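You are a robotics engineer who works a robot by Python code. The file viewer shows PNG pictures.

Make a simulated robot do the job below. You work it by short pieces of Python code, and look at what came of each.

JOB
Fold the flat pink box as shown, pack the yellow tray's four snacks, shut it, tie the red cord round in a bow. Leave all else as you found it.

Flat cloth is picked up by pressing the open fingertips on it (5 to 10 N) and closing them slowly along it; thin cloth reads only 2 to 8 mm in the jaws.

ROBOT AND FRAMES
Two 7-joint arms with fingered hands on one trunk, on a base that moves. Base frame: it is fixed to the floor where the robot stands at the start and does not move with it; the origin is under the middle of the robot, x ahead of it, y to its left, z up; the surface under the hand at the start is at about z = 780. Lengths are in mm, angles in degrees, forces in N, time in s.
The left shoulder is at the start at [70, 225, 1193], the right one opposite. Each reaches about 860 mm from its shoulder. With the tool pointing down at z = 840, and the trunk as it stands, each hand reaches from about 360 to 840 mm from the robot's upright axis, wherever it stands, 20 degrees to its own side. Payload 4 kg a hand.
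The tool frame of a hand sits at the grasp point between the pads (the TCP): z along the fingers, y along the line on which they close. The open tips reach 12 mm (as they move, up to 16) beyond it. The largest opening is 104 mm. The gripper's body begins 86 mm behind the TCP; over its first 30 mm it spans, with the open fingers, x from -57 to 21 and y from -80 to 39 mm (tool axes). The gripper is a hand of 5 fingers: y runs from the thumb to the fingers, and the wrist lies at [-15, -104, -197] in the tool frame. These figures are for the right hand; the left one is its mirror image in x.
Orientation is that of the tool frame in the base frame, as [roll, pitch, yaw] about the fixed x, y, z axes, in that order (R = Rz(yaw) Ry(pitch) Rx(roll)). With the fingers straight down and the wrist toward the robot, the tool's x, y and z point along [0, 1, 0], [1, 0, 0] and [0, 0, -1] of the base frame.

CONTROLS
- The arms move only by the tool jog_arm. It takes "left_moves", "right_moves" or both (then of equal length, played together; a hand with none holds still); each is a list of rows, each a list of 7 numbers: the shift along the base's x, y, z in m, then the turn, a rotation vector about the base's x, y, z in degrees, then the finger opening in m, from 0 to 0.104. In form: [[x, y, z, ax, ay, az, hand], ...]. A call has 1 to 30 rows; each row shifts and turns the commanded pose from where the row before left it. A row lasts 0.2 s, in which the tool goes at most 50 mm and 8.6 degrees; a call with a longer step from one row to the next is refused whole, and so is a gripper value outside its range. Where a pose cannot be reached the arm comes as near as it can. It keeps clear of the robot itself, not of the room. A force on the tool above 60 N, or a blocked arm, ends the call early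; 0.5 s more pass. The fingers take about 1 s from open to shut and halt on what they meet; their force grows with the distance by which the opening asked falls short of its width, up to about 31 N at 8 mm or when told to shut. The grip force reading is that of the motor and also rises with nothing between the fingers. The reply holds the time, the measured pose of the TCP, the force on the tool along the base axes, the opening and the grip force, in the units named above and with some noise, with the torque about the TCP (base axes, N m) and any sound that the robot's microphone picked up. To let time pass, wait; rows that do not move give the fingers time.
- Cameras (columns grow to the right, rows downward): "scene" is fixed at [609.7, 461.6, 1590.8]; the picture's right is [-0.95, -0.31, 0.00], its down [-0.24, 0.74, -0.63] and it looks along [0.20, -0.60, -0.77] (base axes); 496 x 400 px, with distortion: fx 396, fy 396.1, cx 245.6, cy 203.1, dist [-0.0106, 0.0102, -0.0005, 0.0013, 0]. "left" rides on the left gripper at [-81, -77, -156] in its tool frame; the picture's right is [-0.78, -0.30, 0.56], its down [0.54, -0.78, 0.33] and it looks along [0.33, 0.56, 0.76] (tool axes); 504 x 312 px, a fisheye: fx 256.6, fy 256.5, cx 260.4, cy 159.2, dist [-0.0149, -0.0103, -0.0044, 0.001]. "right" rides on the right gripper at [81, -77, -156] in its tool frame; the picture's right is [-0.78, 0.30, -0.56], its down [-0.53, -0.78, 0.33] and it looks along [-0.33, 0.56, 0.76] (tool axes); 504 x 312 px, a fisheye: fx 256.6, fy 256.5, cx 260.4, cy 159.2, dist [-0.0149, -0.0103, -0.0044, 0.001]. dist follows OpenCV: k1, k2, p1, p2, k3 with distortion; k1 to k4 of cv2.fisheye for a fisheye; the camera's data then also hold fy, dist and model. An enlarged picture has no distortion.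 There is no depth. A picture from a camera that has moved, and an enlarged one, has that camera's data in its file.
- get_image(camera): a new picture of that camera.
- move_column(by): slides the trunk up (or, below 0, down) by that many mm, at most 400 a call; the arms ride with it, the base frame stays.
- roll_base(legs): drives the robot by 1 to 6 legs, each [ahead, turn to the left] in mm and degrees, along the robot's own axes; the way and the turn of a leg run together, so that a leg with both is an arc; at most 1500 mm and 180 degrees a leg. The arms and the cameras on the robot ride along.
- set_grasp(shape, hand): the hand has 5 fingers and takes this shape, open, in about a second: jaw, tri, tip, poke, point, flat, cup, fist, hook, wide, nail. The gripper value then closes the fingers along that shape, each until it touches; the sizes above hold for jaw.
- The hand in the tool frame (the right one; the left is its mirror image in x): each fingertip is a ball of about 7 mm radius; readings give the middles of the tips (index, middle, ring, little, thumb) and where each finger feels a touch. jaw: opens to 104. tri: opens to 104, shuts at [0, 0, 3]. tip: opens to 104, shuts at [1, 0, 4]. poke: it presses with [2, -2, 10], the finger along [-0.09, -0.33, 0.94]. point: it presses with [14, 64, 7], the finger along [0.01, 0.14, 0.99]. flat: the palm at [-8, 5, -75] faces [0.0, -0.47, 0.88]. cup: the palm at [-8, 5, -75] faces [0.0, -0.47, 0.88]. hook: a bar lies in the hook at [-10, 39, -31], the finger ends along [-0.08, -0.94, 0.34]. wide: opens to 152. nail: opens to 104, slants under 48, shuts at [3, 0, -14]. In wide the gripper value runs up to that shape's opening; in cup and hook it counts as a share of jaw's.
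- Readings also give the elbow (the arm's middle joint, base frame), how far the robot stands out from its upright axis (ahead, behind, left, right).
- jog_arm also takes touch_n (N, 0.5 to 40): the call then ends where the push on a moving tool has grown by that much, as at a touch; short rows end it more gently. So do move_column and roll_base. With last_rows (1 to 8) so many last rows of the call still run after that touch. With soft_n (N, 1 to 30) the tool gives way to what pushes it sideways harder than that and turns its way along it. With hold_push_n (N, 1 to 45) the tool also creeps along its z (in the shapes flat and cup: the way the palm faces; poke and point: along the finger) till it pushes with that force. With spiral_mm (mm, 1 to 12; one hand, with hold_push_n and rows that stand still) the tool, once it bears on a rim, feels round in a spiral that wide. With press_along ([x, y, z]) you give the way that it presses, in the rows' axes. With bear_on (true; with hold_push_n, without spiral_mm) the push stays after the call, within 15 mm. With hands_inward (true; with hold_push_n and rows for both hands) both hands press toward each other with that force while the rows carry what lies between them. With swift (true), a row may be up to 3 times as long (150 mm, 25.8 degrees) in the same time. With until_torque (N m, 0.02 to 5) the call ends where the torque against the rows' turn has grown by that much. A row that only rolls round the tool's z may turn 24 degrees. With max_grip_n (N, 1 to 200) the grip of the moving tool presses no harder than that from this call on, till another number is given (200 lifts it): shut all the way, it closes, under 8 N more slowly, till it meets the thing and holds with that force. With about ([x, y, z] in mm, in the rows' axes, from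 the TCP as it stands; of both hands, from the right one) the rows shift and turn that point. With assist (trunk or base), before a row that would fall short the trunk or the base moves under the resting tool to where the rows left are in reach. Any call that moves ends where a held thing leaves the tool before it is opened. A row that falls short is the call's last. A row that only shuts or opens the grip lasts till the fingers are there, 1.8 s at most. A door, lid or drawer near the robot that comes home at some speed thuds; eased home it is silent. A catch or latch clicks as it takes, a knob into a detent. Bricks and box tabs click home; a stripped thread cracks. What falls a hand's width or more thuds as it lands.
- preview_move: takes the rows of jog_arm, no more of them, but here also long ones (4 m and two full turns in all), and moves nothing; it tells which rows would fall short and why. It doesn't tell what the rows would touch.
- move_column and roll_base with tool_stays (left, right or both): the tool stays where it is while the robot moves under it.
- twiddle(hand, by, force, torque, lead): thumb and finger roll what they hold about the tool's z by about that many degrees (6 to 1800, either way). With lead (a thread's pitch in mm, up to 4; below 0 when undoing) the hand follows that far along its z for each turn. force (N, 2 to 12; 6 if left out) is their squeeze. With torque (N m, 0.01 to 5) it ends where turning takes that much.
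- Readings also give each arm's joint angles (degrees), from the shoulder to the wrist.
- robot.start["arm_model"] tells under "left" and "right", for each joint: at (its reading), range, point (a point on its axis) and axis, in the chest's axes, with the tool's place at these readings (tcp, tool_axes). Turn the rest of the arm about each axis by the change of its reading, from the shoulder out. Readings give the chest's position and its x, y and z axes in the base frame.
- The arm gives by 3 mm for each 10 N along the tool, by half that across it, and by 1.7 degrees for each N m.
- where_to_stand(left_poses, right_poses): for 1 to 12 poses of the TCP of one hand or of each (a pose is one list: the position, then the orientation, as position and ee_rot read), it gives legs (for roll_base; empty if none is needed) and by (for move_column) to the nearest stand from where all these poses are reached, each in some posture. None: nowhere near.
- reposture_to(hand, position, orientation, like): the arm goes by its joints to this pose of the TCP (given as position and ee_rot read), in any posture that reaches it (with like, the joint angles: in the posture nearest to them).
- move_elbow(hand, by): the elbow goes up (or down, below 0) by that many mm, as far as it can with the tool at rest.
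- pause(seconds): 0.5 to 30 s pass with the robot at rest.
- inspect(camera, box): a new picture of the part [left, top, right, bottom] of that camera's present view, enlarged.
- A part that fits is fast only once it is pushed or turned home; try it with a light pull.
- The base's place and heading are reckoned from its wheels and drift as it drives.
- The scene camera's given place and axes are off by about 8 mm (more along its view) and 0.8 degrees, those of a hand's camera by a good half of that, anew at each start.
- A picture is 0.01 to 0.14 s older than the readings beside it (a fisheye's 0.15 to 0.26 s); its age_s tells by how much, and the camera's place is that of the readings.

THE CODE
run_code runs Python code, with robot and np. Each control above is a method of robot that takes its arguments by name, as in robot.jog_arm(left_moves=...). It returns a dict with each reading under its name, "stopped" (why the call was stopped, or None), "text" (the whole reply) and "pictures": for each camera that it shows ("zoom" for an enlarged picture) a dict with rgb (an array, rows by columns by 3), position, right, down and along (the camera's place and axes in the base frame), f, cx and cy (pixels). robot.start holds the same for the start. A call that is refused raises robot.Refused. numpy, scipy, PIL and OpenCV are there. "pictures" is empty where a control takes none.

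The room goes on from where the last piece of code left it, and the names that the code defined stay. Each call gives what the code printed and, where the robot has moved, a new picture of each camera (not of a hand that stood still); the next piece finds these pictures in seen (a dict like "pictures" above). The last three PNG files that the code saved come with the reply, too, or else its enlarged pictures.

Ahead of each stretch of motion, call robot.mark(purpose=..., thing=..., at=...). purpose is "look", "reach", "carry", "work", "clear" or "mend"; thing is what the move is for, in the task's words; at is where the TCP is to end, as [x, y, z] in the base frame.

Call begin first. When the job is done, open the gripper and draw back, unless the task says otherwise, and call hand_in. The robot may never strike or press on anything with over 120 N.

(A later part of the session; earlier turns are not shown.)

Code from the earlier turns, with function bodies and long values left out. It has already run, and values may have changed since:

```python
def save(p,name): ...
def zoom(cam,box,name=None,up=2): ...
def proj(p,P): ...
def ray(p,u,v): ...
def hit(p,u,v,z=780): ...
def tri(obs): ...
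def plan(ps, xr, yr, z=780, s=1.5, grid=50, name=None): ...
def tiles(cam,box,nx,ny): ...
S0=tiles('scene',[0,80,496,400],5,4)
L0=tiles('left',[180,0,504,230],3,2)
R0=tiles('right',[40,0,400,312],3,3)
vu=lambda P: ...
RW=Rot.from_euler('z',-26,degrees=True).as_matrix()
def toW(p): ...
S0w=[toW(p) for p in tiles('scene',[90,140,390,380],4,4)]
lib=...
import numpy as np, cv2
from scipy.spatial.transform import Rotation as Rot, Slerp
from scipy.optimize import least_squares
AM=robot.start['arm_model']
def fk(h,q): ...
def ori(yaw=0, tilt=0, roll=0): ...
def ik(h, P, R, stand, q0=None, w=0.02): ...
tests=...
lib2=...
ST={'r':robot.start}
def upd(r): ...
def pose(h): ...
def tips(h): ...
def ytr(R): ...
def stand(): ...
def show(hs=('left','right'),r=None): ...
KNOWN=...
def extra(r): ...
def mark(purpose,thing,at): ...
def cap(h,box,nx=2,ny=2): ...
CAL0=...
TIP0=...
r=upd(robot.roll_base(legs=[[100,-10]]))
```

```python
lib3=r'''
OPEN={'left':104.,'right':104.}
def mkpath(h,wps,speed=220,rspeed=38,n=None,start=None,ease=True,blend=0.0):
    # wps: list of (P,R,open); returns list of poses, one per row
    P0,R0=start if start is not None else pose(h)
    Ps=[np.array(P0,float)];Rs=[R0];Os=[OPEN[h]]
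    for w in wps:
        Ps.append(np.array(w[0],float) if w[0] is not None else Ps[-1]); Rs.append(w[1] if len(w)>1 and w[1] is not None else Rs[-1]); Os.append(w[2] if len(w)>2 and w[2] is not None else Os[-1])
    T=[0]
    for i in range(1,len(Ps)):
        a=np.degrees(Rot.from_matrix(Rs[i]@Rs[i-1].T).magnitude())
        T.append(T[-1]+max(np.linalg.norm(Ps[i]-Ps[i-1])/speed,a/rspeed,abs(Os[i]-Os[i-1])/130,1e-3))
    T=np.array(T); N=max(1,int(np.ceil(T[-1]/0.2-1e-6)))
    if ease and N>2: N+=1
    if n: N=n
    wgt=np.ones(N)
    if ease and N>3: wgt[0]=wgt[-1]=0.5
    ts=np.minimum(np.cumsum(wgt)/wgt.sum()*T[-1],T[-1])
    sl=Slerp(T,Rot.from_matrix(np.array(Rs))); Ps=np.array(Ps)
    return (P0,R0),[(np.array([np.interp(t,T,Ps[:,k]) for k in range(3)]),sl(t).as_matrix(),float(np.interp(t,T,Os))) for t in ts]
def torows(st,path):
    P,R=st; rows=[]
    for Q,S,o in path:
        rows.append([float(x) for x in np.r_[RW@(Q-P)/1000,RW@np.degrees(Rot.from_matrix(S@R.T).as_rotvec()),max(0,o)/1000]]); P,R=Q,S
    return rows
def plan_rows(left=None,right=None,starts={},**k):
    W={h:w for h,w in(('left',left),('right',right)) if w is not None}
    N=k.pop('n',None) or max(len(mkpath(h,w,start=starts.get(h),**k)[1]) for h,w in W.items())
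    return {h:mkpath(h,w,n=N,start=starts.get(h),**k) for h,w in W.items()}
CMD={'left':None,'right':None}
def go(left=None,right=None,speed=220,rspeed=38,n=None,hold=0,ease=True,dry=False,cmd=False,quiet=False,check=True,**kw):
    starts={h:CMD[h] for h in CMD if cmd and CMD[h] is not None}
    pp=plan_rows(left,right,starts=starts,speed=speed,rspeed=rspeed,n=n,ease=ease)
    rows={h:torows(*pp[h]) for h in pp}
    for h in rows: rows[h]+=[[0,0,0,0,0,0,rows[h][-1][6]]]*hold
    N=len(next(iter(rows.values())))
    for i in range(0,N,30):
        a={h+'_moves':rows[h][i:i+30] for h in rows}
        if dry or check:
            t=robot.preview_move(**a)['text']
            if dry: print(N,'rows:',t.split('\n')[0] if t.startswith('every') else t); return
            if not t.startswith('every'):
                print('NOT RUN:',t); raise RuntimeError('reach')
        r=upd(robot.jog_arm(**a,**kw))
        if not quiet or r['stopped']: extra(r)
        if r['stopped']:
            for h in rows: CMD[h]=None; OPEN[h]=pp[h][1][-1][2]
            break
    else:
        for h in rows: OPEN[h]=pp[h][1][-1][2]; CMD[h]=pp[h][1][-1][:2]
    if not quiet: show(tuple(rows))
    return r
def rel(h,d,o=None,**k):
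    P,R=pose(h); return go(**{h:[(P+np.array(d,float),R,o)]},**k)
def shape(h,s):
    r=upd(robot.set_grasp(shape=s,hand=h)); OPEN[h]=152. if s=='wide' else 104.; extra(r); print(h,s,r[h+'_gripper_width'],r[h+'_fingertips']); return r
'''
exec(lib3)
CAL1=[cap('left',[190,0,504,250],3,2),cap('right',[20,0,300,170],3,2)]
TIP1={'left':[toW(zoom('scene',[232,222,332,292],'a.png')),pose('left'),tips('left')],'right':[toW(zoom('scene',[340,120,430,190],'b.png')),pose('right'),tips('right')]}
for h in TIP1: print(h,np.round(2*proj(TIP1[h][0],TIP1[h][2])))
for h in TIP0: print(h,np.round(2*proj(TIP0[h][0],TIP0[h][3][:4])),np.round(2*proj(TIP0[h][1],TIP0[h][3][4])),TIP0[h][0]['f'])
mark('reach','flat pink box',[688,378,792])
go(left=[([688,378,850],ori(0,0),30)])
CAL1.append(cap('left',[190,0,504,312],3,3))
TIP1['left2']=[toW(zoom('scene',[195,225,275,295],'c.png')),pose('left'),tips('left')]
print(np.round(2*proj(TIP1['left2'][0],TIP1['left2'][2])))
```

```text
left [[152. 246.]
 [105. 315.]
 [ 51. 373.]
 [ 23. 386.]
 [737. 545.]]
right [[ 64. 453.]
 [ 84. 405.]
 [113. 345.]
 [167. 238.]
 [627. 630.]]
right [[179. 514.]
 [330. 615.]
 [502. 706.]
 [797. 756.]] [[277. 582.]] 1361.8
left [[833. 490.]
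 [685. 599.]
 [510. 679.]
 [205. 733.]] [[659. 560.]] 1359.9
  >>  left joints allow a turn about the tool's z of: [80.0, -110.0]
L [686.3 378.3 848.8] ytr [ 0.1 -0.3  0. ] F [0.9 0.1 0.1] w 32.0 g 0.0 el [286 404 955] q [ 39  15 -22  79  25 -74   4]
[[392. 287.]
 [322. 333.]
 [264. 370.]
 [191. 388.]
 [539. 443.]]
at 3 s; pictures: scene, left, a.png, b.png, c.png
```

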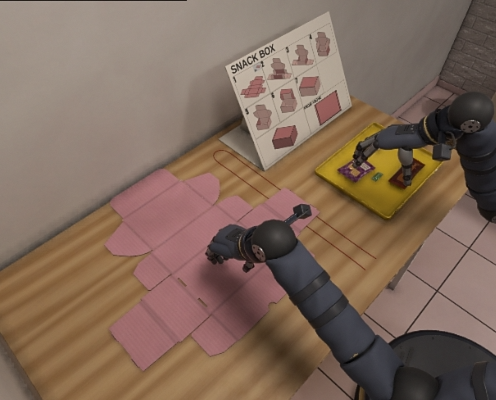

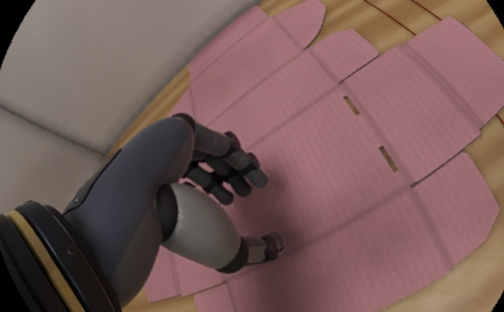

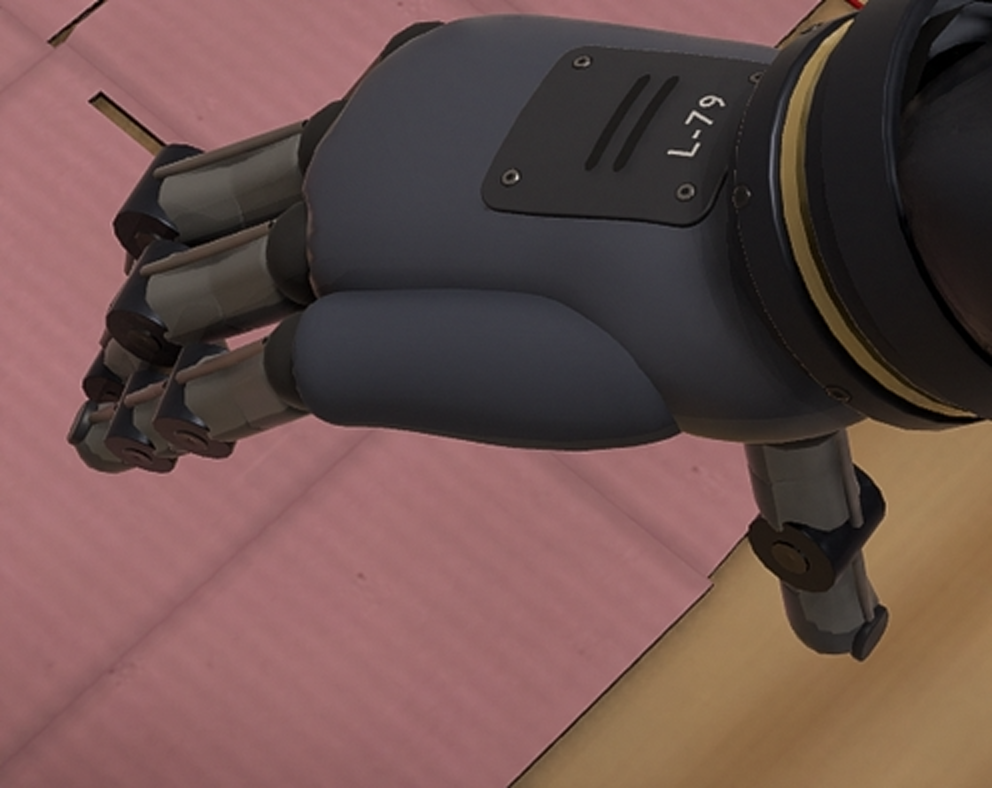

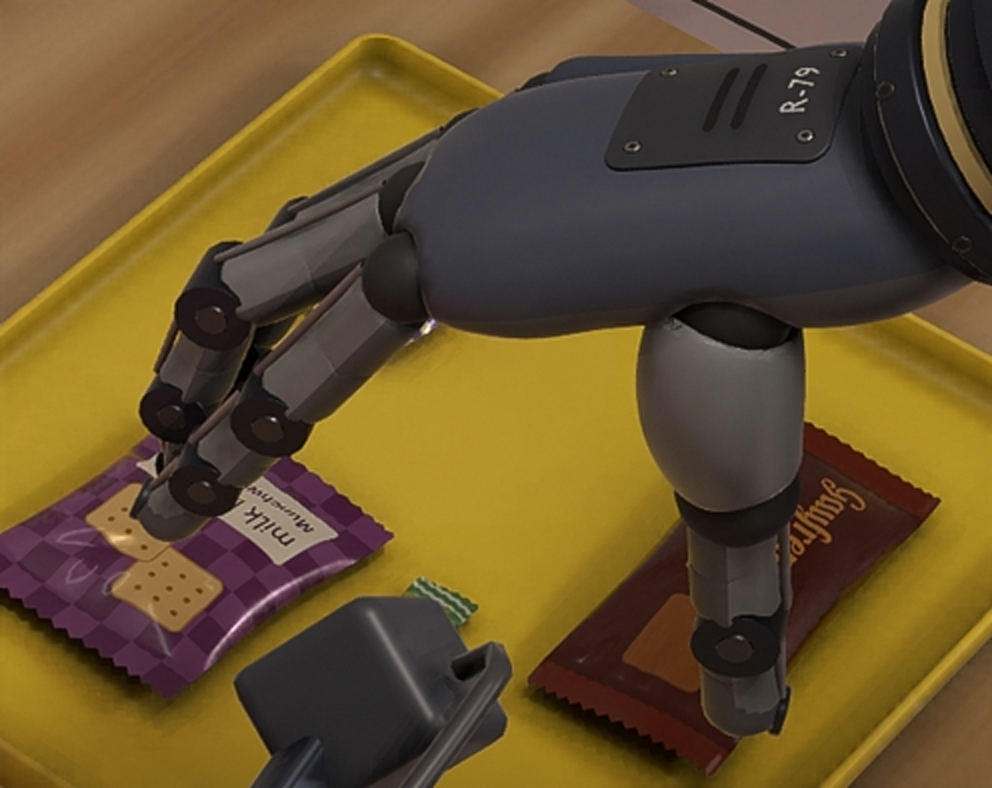

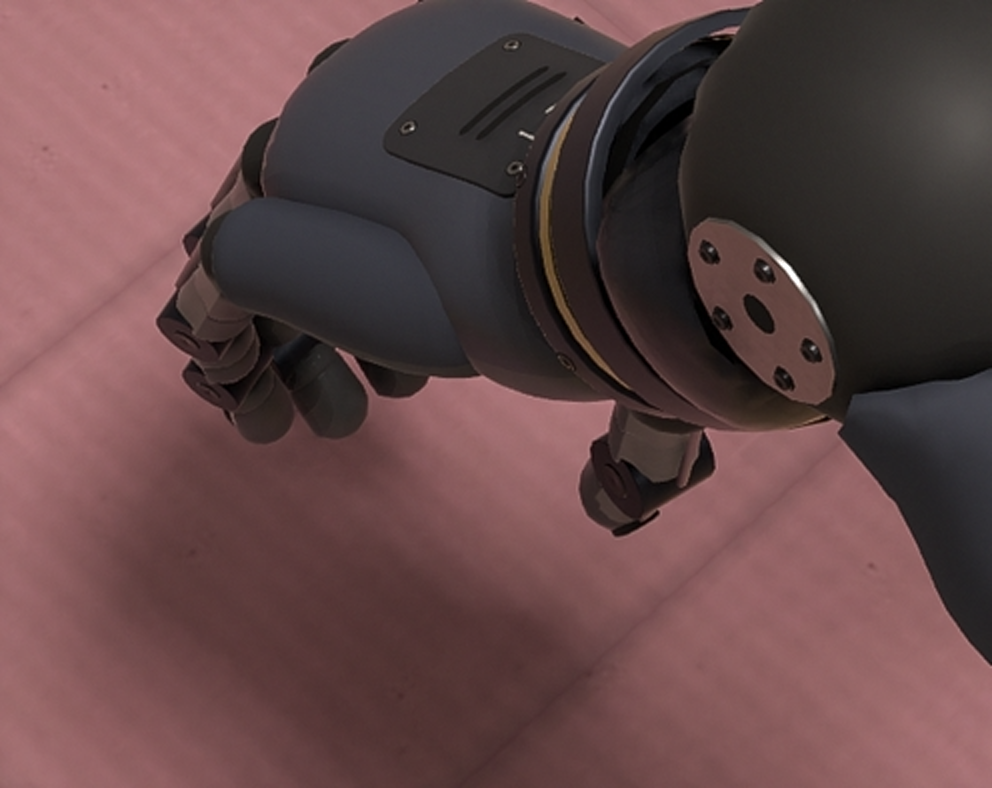

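```python
LM=np.array([(653.5,654.5),(776.5,653),(645,567),(782,565.5),(580.5,543),(567,518),(562,481),(566,375.5),(559,270),(563,233),(577,208),(639,208),(640,182.5),(646,95),(769,93),(777,180.5),(782,206),(842,204),(855,228),(862,272),(918,199),(958,199),(992,272),(995,468),(963,541.5),(922,542.5),(865,470),(846,540),(860,514),(677,475.5),(748,474.8),(674.5,272),(745,271)])
def pinkness(im):
    f=im.astype(np.float32)+1; return np.clip(((f[...,2]/f[...,1])-0.75)/0.25,0,1)*np.clip((f[...,0]-60)/40,0,1)
def patch(ps,c,half,s=3,z=781.5):
    return plan(ps,(c[0]-half,c[0]+half),(c[1]-half,c[1]+half),z=z,s=s,grid=0)
OBS=[]
def matchview(ps,off,name):
    out=[]
    for i,c in enumerate(LM):
        T=pinkness(patch(S0w,c,16)); im=patch(ps,c+off,34)
        if (im.sum(-1)==0).mean()>0.15: continue
        m=cv2.matchTemplate(pinkness(im),T,cv2.TM_CCOEFF_NORMED); _,mx,_,(x,y)=cv2.minMaxLoc(m)
        if mx<0.9: continue
        d=np.array([18-y/3,18-x/3]); out.append((i,c+off+d))
    print(name,len(out),np.round(np.median([o[1]-LM[o[0]] for o in out],0),1))
    return out
def camdir(p,X): 
    d=X-p['position']; d=np.array([d@p['right'],d@p['down'],d@p['along']]); return d/np.linalg.norm(d)
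views=[(CAL0[0],0,(12,0)),(CAL0[1],0,(22,8)),(CAL1[0],1,(15,3)),(CAL1[1],1,(22,8)),(CAL1[2],1,(15,3))]
for k,(c,fr,off) in enumerate(views):
    for i,X in matchview(c['ps'],np.array(off),c['h']): OBS.append((c['h'],fr,c['ps'][0],i,camdir(c['ps'][0],np.r_[X,781.5])))
for i,c in enumerate(LM): OBS.append(('scene',1,S0w[0],i,camdir(S0w[0],np.r_[c,781.5])))
def pdir(p,u,v):
    d=np.array([((u+.5)/2-.5-p['cx'])/p['f'],((v+.5)/2-.5-p['cy'])/p['f'],1]); return d/np.linalg.norm(d)
FO=[]
for h,pix,th_ in(('right',[(215,515),(362,635),(540,717)],(310,640)),('left',[(828,530),(678,643),(502,723)],(647,630))):
    for j,q in enumerate(pix): FO.append((h,TIP0[h][0],TIP0[h][3][j],pdir(TIP0[h][0],*q),0.8))
    FO.append((h,TIP0[h][1],TIP0[h][3][4],pdir(TIP0[h][1],*th_),1.5))
for key,lst in(('left',[(4,(833,617)),(3,(108,440))]),('right',[(0,(172,507)),(4,(742,700))]),('left2',[(4,(617,492)),(2,(333,403)),(3,(262,412))])):
    for j,q in lst: FO.append(('scene',TIP1[key][0],TIP1[key][2][j],pdir(TIP1[key][0],*q),1.2))
def corr(p,d):
    M=np.stack([p['right'],p['down'],p['along']],1); return p['position']+M@d[:3], M@Rot.from_rotvec(np.radians(d[3:])).as_matrix()
names=['scene','left','right']
def resid(x):
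    D={n:x[6*i:6*i+6] for i,n in enumerate(names)}; od=x[18:21]; zc=x[21]; L=x[22:].reshape(-1,2); res=[]
    Ro=Rot.from_euler('z',od[2],degrees=True).as_matrix()
    for h,fr,p,i,d in OBS:
        c,M=corr(p,D[h])
        if fr==0: c=Ro@c+np.r_[od[:2],0]; M=Ro@M
        X=np.r_[L[i],zc]; e=M.T@(X-c); n=np.linalg.norm(e); res+=list((e/n-d)[:2]*n/(0.4+n/1000))
    for h,p,X,d,sg in FO:
        c,M=corr(p,D[h]); e=M.T@(X-c); n=np.linalg.norm(e); res+=list((e/n-d)[:2]*n/sg)
    res+=list(D['scene']/[10,10,14,.8,.8,.8])+list(D['left']/[3,3,4,.5,.5,.5])+list(D['right']/[3,3,4,.5,.5,.5])+list(od/[5,5,.5])+[(zc-781.5)/4]
    return np.array(res)
x0=np.r_[np.zeros(21),781.5,(LM+[15,3]).ravel()]
sol=least_squares(resid,x0,loss='soft_l1')
print(np.round(sol.x[:18].reshape(3,6),2),np.round(sol.x[18:22],2)); rr=resid(sol.x); print(np.sqrt(np.mean(rr**2)),np.round(rr[2*len(OBS):],1))
LMc=sol.x[22:].reshape(-1,2); print(np.round(LMc,1).tolist())
```

```text
left 30 [10.3  2. ]
right 24 [20.5 10.3]
left 30 [12.7  1.5]
right 32 [21.3 11.3]
left 18 [16.8  7.3]
[[-8.72 -8.91  6.08 -0.08 -0.66 -1.19]
 [ 3.87 -4.64  1.64 -0.3  -0.89 -0.35]
 [-3.52  1.01  5.33  0.32  0.35 -0.43]] [ 7.3000e-01 -1.2900e+00 -1.0000e-01  7.8159e+02]
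3.0260106184572297 [-0.4 -0.   0.1 -1.6 -0.2 -0.3 -0.4 -0.2  0.   0.2  0.2 -0.5  0.2 -0.6
 -0.8  0.5 -1.  -0.5 -0.2 -0.3  0.7  0.6  0.5  0.2  0.6 -0.5  1.9  0.8
  1.6  2.1 -0.9 -0.9  0.4 -0.1 -0.8 -1.5  1.3 -1.5  0.4 -0.6 -1.8 -0.7
 -1.2  0.3  1.3  0.6  0.7 -0.9  0.1 -0.3 -0.2  0. ]
[[664.7, 658.2], [786.4, 660.3], [658.2, 570.5], [794.3, 572.1], [594.9, 545.2], [582.1, 520.4], [577.9, 482.3], [584.7, 377.2], [579.8, 271.7], [584.7, 234.1], [598.1, 208.5], [661.8, 211.2], [648.3, 189.0], [658.5, 88.4], [794.0, 99.4], [800.0, 187.2], [804.3, 213.3], [863.6, 212.9], [876.1, 236.9], [881.7, 281.1], [938.5, 209.9], [978.9, 210.9], [1011.2, 284.8], [1009.3, 480.8], [975.1, 553.4], [934.7, 553.5], [879.6, 479.9], [859.1, 548.8], [873.6, 522.9], [692.5, 480.1], [763.2, 481.3], [695.6, 276.3], [765.7, 277.3]]
at 3 s; pictures: none, as the robot has not moved
```

```python
ro=np.linalg.norm(resid(sol.x)[:2*len(OBS)].reshape(-1,2),axis=1)
print([(o[0],o[1],o[3],round(e,1)) for o,e in zip(OBS,ro) if e>2.2])
bad={o[3] for o,e in zip(OBS,ro) if e>5}
OBS_all=OBS; OBS=[o for o,e in zip(OBS,ro) if (o[3] not in bad and e<2.5) or o[0]=='scene']
sol=least_squares(resid,sol.x,loss='soft_l1')
print(np.round(sol.x[:18].reshape(3,6),2),np.round(sol.x[18:22],2)); rr=resid(sol.x); print(np.sqrt(np.mean(rr**2)))
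LMc=sol.x[22:].reshape(-1,2)
DELTA={n:sol.x[6*i:6*i+6].copy() for i,n in enumerate(names)}
def fix(p,cam):
    q=dict(p); c,M=corr(p,DELTA[cam]); q['position']=c; q['right'],q['down'],q['along']=M.T; return q
def Z(cam,box,name=None,up=2): return fix(toW(zoom(cam,box,name,up)),cam)
def G(cam): return fix(toW(robot.get_image(camera=cam)['pictures'][cam]),cam)
def TL(cam,box,nx,ny): return [fix(toW(p),cam) for p in tiles(cam,box,nx,ny)]
S0c=[fix(toW(p),'scene') for p in S0]
o=plan(S0c,(400,1120),(-400,700),z=781,s=1.2,name='a.png')
o=plan([fix(p,'right') for p in CAL1[1]['ps']],(400,1120),(-400,700),z=781,s=1.2,name='b.png')
print(np.round(LMc[29:],1), np.round(LMc[29:].mean(0),1)); show()
```

```text
[('left', 0, 8, np.float64(22.9)), ('left', 0, 10, np.float64(21.6)), ('left', 0, 12, np.float64(4.4)), ('left', 0, 13, np.float64(6.1)), ('right', 0, 8, np.float64(20.3)), ('right', 0, 10, np.float64(21.9)), ('right', 0, 12, np.float64(15.3)), ('left', 1, 1, np.float64(8.1)), ('left', 1, 8, np.float64(2.3)), ('left', 1, 12, np.float64(4.1)), ('left', 1, 13, np.float64(5.9)), ('right', 1, 9, np.float64(20.5)), ('right', 1, 10, np.float64(2.5)), ('right', 1, 12, np.float64(4.1)), ('right', 1, 13, np.float64(19.5)), ('left', 1, 10, np.float64(2.8)), ('left', 1, 12, np.float64(9.9)), ('scene', 1, 12, np.float64(9.3)), ('scene', 1, 13, np.float64(10.5))]
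[[-9.02 -8.14  6.8  -0.04 -0.64 -1.17]
 [ 3.98 -4.56  1.37 -0.29 -0.91 -0.31]
 [-3.8   0.63  4.46  0.26  0.4  -0.42]] [ 6.0000e-02 -2.0000e-02 -1.8000e-01  7.8195e+02]
0.5354126789342115
[[692.3 480. ]
 [763.  481.2]
 [695.2 276.4]
 [765.3 277.3]] [729.  378.7]
L [686.3 378.3 848.8] ytr [ 0.1 -0.3  0. ] F [0.9 0.1 0.1] w 32.0 g 0.0 el [286 404 955] q [ 39  15 -22  79  25 -74   4]
R [582.6  28.2 945.6] ytr [15.5 -0.   0.1] F [ 0.3 -0.2  0.2] w 103.4 g 0.2 el [ 355 -135  891] q [  21    4  -17  130   -2 -113   17]
at 3 s; pictures: a.png, b.png
```

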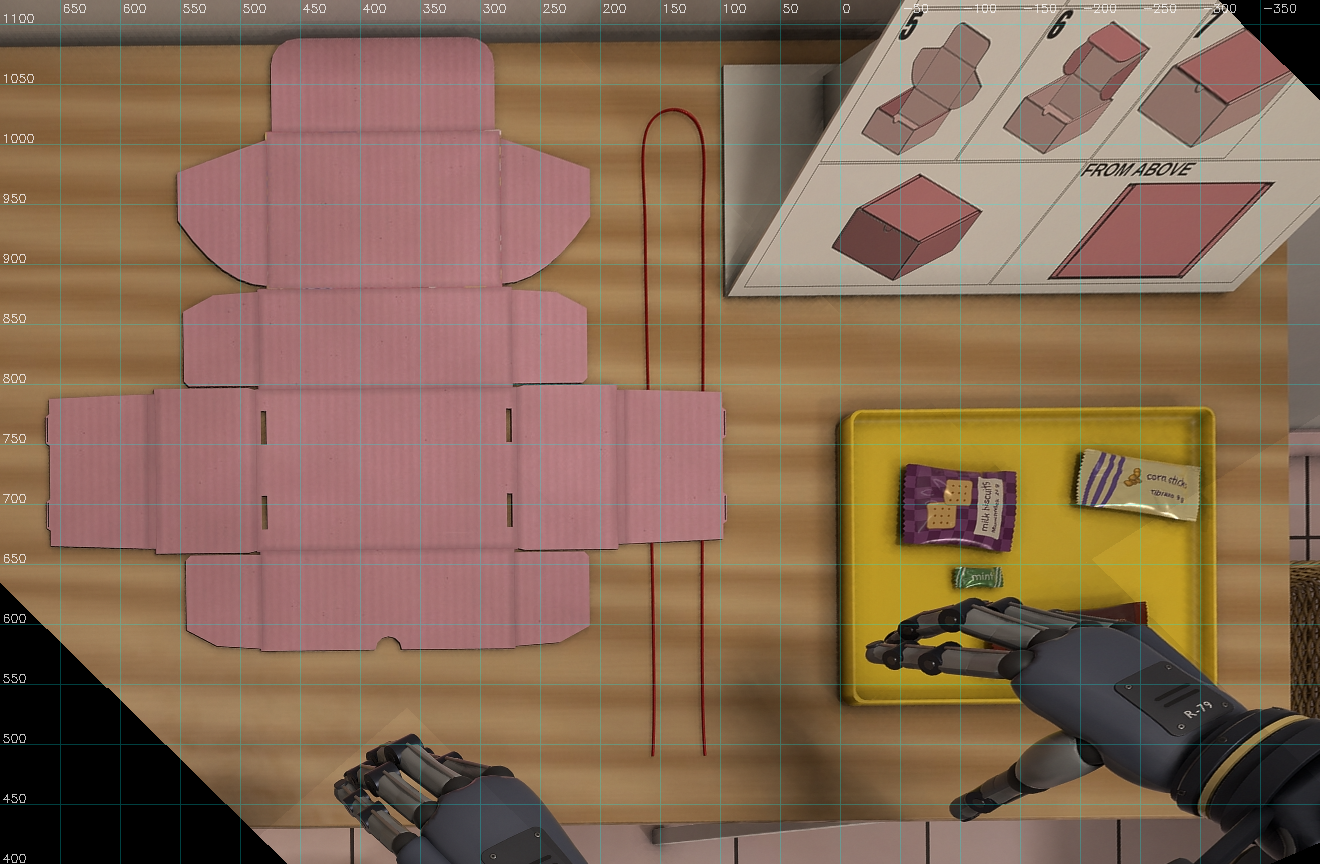

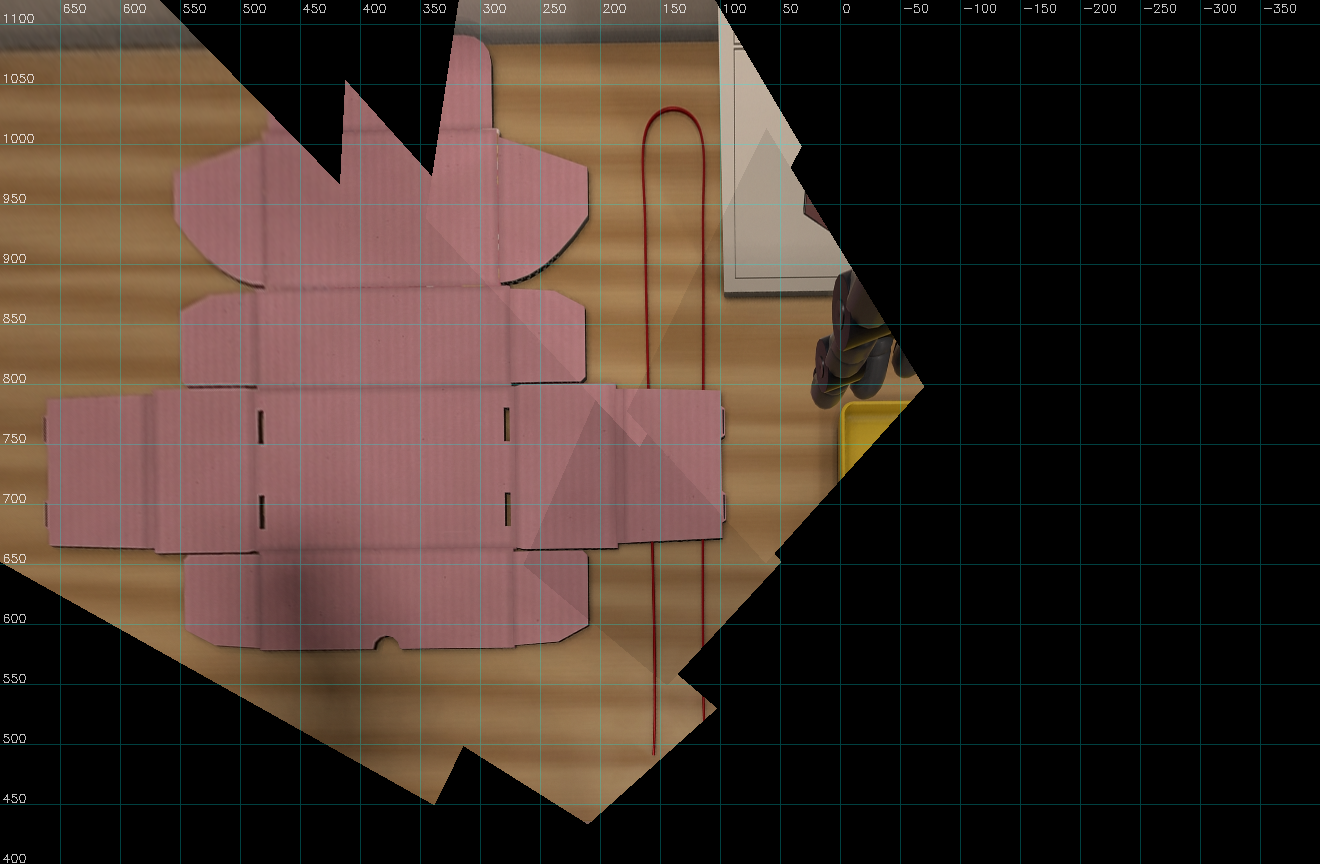

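```python
go(left=[([698,372,803],ori(0,0),30)],quiet=True)
r=go(left=[([698,372,783],ori(0,0),30)],speed=20,ease=False,touch_n=7)
print(np.round(tips('left'),1))
mark('work','flat pink box',[413,335,791])
P,R=pose('left')
r=go(left=[(P+[-90,-12,0],R,30)],speed=120,hold=2)
o=plan(TL('scene',[90,140,400,400],2,2),(380,1120),(-100,700),z=781,s=1.2,name='a.png')
```

```text
>> stopped in row 5 (left hand): the force on the tool changed by as much as was asked; the commanded pose now lies on the row's line, as far along as the tool got left_touch: [-, -, -, -, [-4.0, -26.7, 12.4]] | left joints allow a turn about the tool's z of: [60.0, -100.0] | stopped in row 5 (left hand): the force on the tool changed by as much as was asked; the commanded pose now lies on the row's line, as far along as the tool got
L [700.7 371.4 795.6] ytr [-0.1  0.4 -0.1] F [ 0.  -0.1  0.5] w 29.7 g 0.0 el [288 391 943] q [ 37  13 -24  71  23 -64   2]
[[721.8 365.5 791.1]
 [722.7 382.5 791.1]
 [724.  397.6 795.5]
 [725.2 414.3 807.2]
 [677.3 370.9 792.7]]
  >>  left_mean force: [0.19, -0.16, 2.33] | left_touch: [-, -, -, -, [-3.0, -26.5, 12.3]] | right_mean force: [0.18, -0.08, 0.07] | left joints allow a turn about the tool's z of: [130.0, -110.0]
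L [608.9 359.5 794.9] ytr [-0.1  0.5 -0.1] F [ 0.4 -0.   3. ] w 29.0 g 0.1 el [208 411 910] q [ 22  20 -22  95  22 -71   8]
at 8 s; pictures: scene, left, a.png
```

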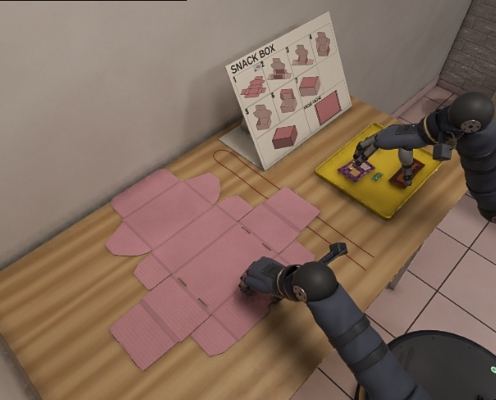

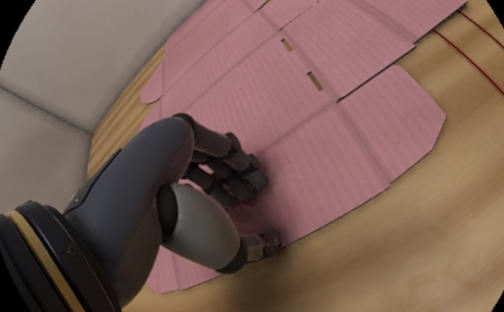

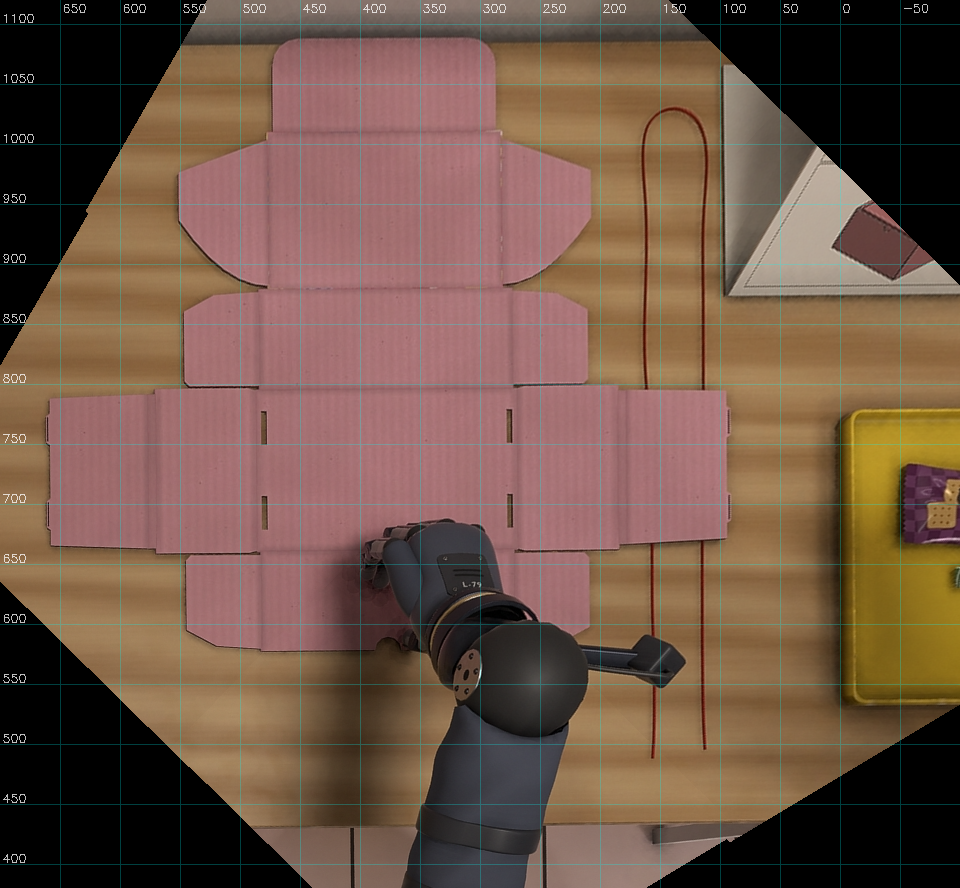

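```python
mark('mend','flat pink box',[731,372,793])
go(left=[([625,361,806],ori(0,-1),50),([731,372,804],ori(0,-2),104)],quiet=True)
r=go(left=[([731,372,783],ori(0,-2),104)],speed=20,ease=False,touch_n=4)
r=upd(robot.jog_arm(left_moves=[[0,0,0,0,0,0,0.104]]*3,hold_push_n=9)); extra(r); show(('left',))
print(np.round(tips('left'),1))
```

```text
>> stopped in row 5 (left hand): the force on the tool changed by as much as was asked; the commanded pose now lies on the row's line, as far along as the tool got left joints allow a turn about the tool's z of: [40.0, -80.0] | stopped in row 5 (left hand): the force on the tool changed by as much as was asked; the commanded pose now lies on the row's line, as far along as the tool got
L [731.4 372.5 794.8] ytr [-0.2 -2.   0.2] F [1.1 1.  0. ] w 101.5 g 0.0 el [323 378 975] q [ 45   9 -24  58  24 -63   0]
  >>  left_mean force: [-0.59, 0.43, 5.38] | left_touch: [-, [8.7, 62.9, 10.3], -, -, -] | right_mean force: [0.03, 0.05, -0.03] | left joints allow a turn about the tool's z of: [40.0, -80.0]
L [732.2 372.3 793.5] ytr [ 0.2 -1.3  0.1] F [-0.3  0.8  6.8] w 101.3 g 0.1 el [321 378 969] q [ 44   9 -24  58  23 -62   0]
[[791.2 366.2 788.5]
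 [792.3 383.  789.6]
 [792.  400.3 792. ]
 [790.2 415.5 810.7]
 [672.5 371.7 793.6]]
at 12 s; pictures: scene, left
```

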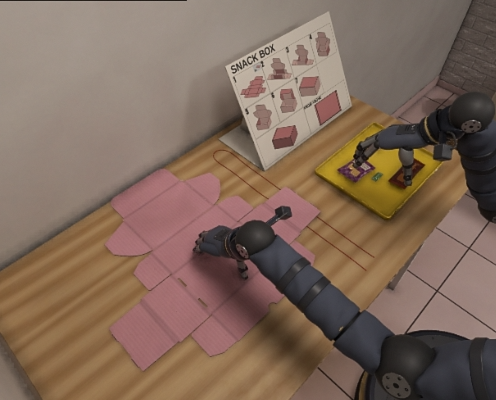

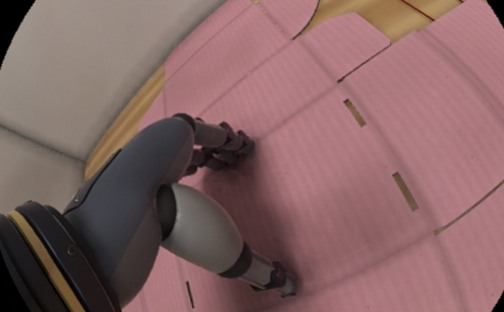

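```python
mark('work','flat pink box',[447,335,793])
P,R=pose('left')
r=go(left=[(P+[-40,-5,0],R,104)],speed=60,hold_push_n=12)
print(np.round(tips('left'),1))
o=plan(TL('scene',[90,140,400,400],2,2),(380,1120),(-100,700),z=782,s=1.0,name='a.png')
```

```text
>>  left_touch: [[-6.3, 53.5, 8.9], [11.2, 61.8, 10.2], -, -, -] | left joints allow a turn about the tool's z of: [60.0, -100.0]
L [695.7 366.4 792.8] ytr [ 0.2 -0.3  0.2] F [4.4 0.1 9.7] w 98.4 g 0.0 el [285 385 943] q [ 37  12 -24  72  22 -65   3]
[[749.  360.1 788.6]
 [755.8 377.8 787.7]
 [755.5 394.4 792.4]
 [753.4 409.6 811. ]
 [636.  365.9 791.8]]
at 13 s; pictures: scene, left, a.png
```

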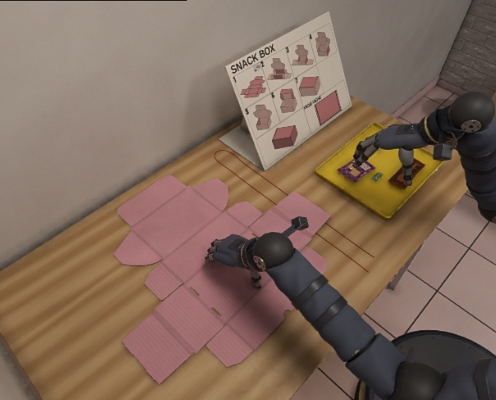

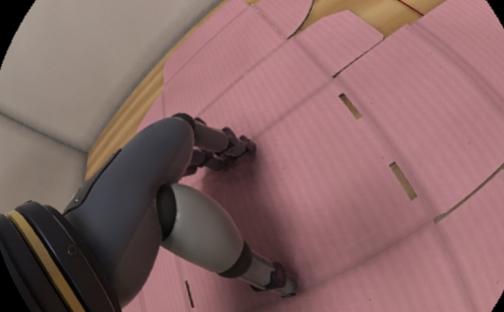

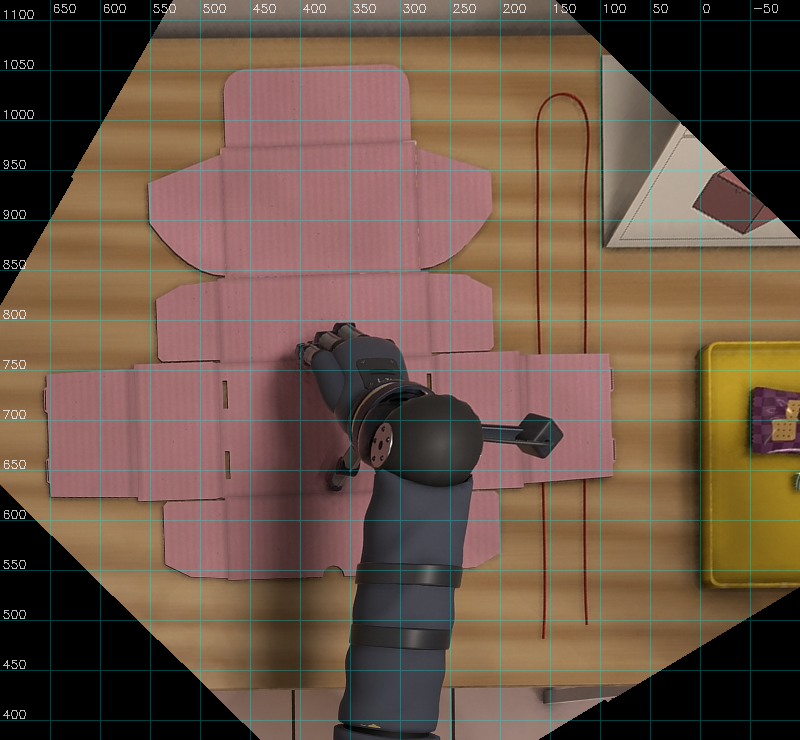

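```python
P,R=pose('left')
Rz=lambda a:Rot.from_euler('z',a,degrees=True).as_matrix()
r=go(left=[(P+[-150,-14,0],Rz(-1.5)@R,104)],speed=130,hold_push_n=10)
print(np.round(tips('left'),1))
o=plan(TL('scene',[90,140,420,400],2,2),(300,1060),(-100,700),z=782,s=1.0,name='a.png')
```

```text
>>  left_touch: [-, [10.7, 59.3, 9.6], -, -, -] | left joints allow a turn about the tool's z of: [190.0, -90.0]
L [545.3 352.8 792.8] ytr [-1.2 -0.5  0.4] F [ 2.9  0.9 10.4] w 103.9 g 0.0 el [150 419 897] q [ 13  24 -20 108  22 -74  10]
[[604.7 345.8 789.2]
 [604.4 362.5 788.1]
 [605.8 379.3 792.3]
 [604.1 394.5 811. ]
 [485.6 353.7 792. ]]
at 15 s; pictures: scene, left, a.png
```

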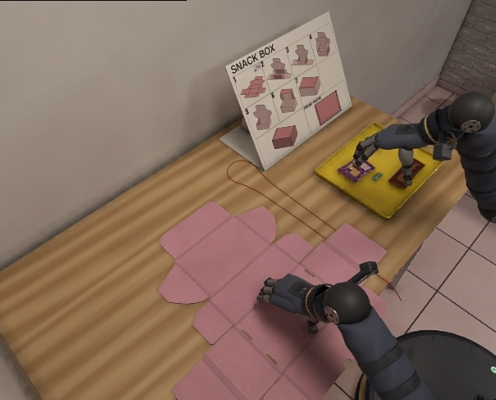

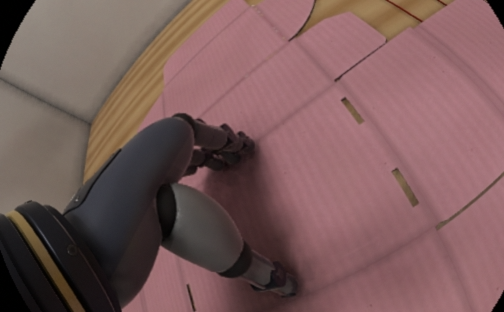

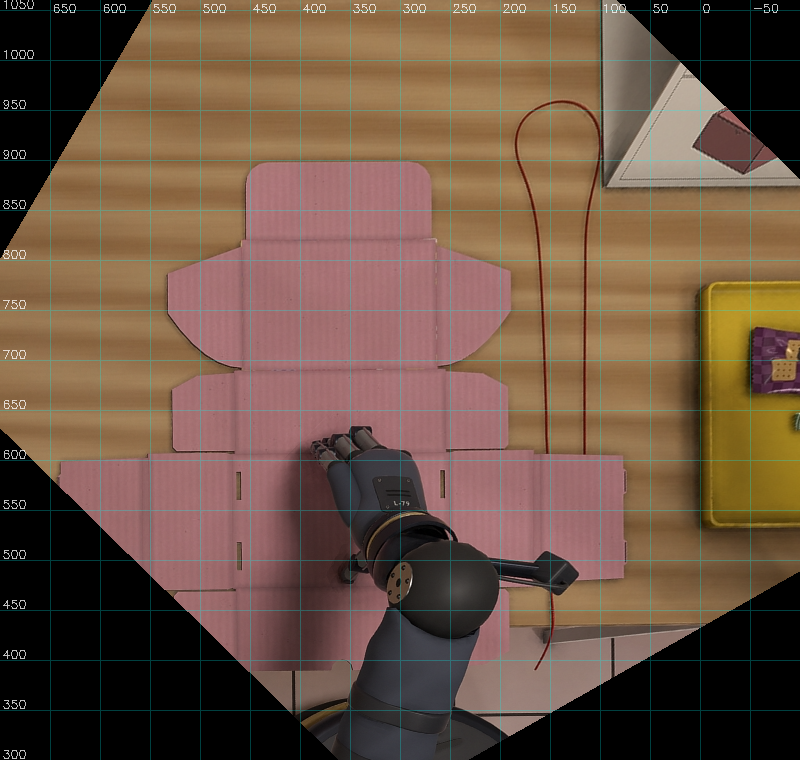

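```python
mark('reach','back wall of the box',[575,60,800])
shape('right','flat')
p=Z('scene',[320,100,440,200],'a.png')
```

```text
>>  left_touch: [-, [11.5, 59.0, 9.9], -, -, -]
right flat 96.0 [[12.0, 95.2, -23.3], [-10.9, 101.5, -14.0], [-31.8, 90.9, -16.8], [-53.0, 73.3, -33.5], [47.1, 52.0, -45.3]]
at 16 s; pictures: scene, right, a.png
```

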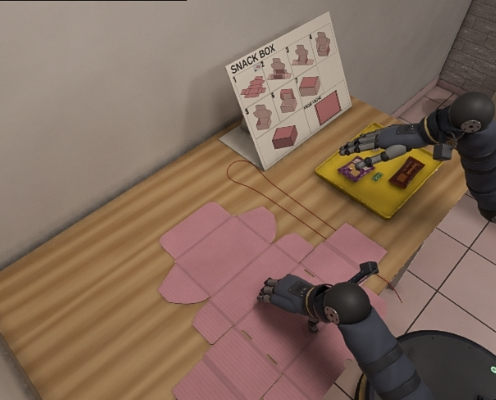

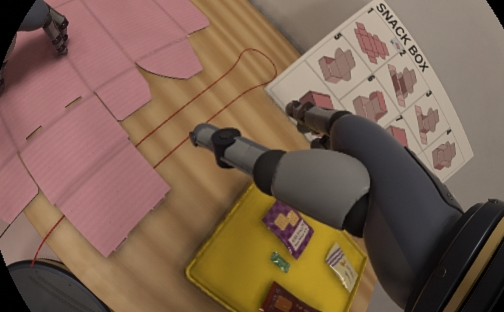

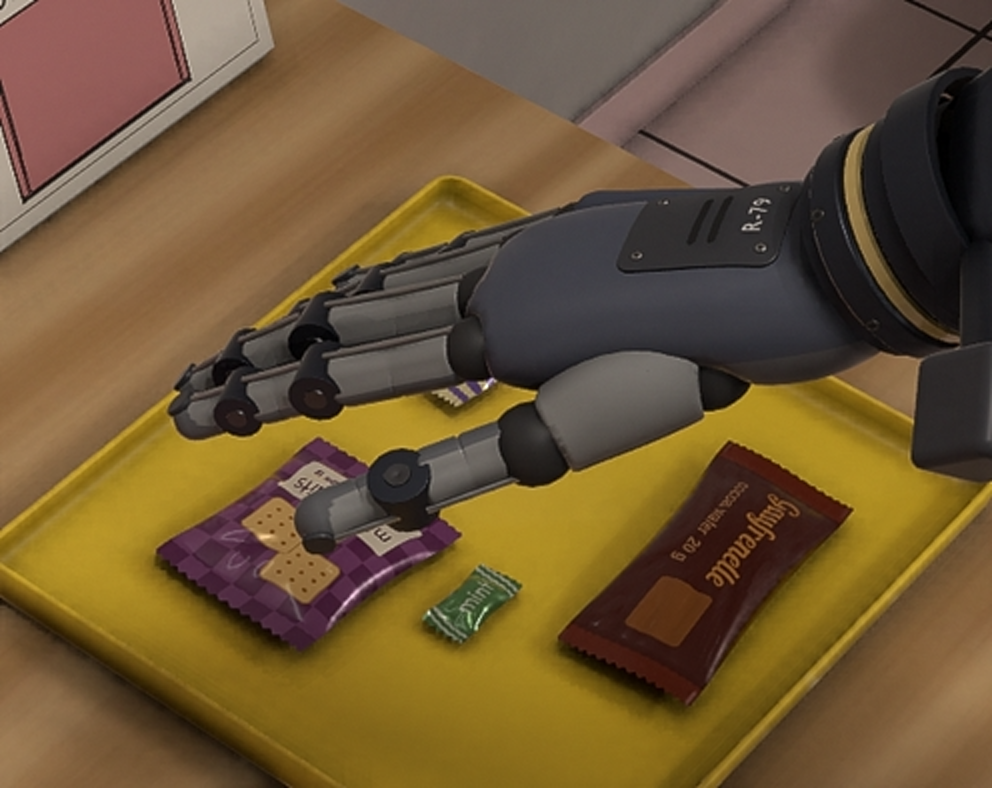

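```python
def at(pt,X,R,o=None): return (np.array(X,float)-R@np.array(pt,float),R,o)
TH=np.array([47.1,52,-45.3]); FT=np.array(ST['r']['right_fingertips'])
Rf=ori(92,20,8)
print(np.round((FT-TH)@Rf.T,1), np.round(Rf@(np.array([-15,-104,-197])-TH)), np.round(Rf@(np.array([81,-77,-156])-TH)))
mark('work','flat pink box',[452,350,793])
P,R=pose('left')
r=go(left=[(P+[-93,-2,0],R,104)],speed=110,hold_push_n=9)
w=at(TH,[565,105,812],Rf,104)
go(right=[w],dry=True)
o=plan(TL('scene',[90,140,420,400],2,2),(300,1060),(-100,700),z=782,s=1.0,name='a.png')
```

```text
[[ 32.2  49.3 -10.7]
 [ 53.7  59.1 -20.4]
 [ 74.6  48.9 -24.3]
 [ 97.7  27.5 -17.7]
 [  0.    0.    0. ]] [  81. -196.   80.] [ -20. -160.   64.]
  >>  left_touch: [-, [10.8, 60.1, 9.1], -, -, -] | left joints allow a turn about the tool's z of: [220.0, -100.0]
L [451.6 351.9 794. ] ytr [-1.2 -0.6  0.4] F [3.6 0.1 8.6] w 103.8 g 0.1 el [ 59 430 907] q [ -4  31 -15 124  22 -74  13]
12 rows: every row is in reach
at 18 s; pictures: scene, left, a.png
```

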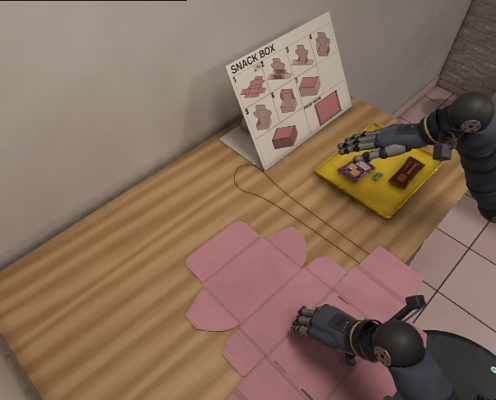

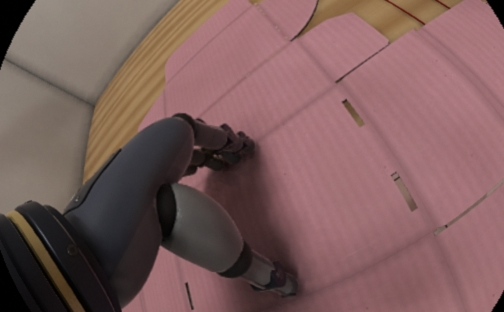

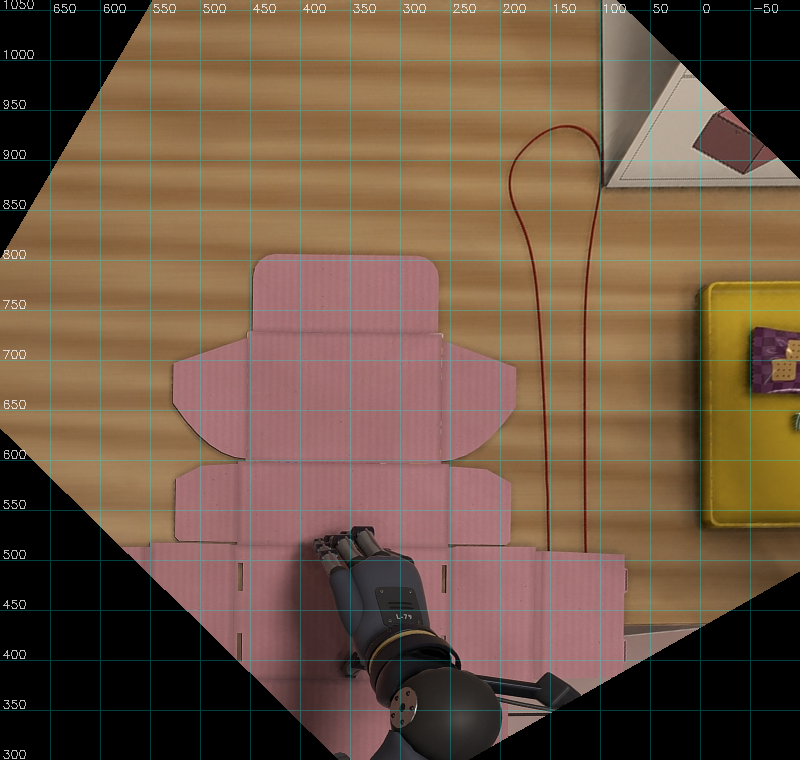

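```python
Rf=ori(92,20,-8)
print(np.round((FT-TH)@Rf.T,1), np.round(Rf@(np.array([-15,-104,-197])-TH)), np.round(Rf@(np.array([81,-77,-156])-TH)))
Ry=lambda a:Rot.from_euler('y',a,degrees=True).as_matrix()
Rx=lambda a:Rot.from_euler('x',a,degrees=True).as_matrix()
def about(P,R,c,M,o=None): c=np.array(c,float); return (c+M@(P-c),M@R,o)
PL0,RL0=pose('left'); E=[432,352,781.5]
lw=[about(PL0,RL0,E,Ry(-a),104) for a in (6,12,19)]
mark('work','back wall of the box',at(TH,[570,105,800],Rf)[0])
r=go(left=lw,right=[at(TH,[570,90,815],Rf,104),at(TH,[570,105,800],Rf,104)],speed=150)
p=Z('right',[60,0,360,240],'a.png')
```

```text
[[33.9 49.3 -1. ]
 [57.1 59.3 -4.3]
 [78.3 49.1 -2.4]
 [98.8 27.5 10.2]
 [ 0.   0.   0. ]] [  56. -197.   97.] [ -36. -160.   55.]
  >>  left_touch: [-, [11.2, 61.1, 10.6], -, -, [-3.0, -62.2, 7.6]] | left joints allow a turn about the tool's z of: [280.0, -40.0] | right joints allow a turn about the tool's z of: [80.0, -140.0]
L [442.3 350.7 795. ] ytr [-1.1 16.7  0.4] F [-2.4  0.6  4.5] w 94.1 g 0.1 el [-21 416 919] q [-20  31  -9 128  16 -47  12]
R [626.7  73.3 746.8] ytr [92.  20.1 -8.1] F [-0.2  0.  -0.4] w 96.0 g 0.1 el [ 361 -255  907] q [ 18  24 -23  83  79 -61 -77]
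at 21 s; pictures: scene, right, left, a.png
```

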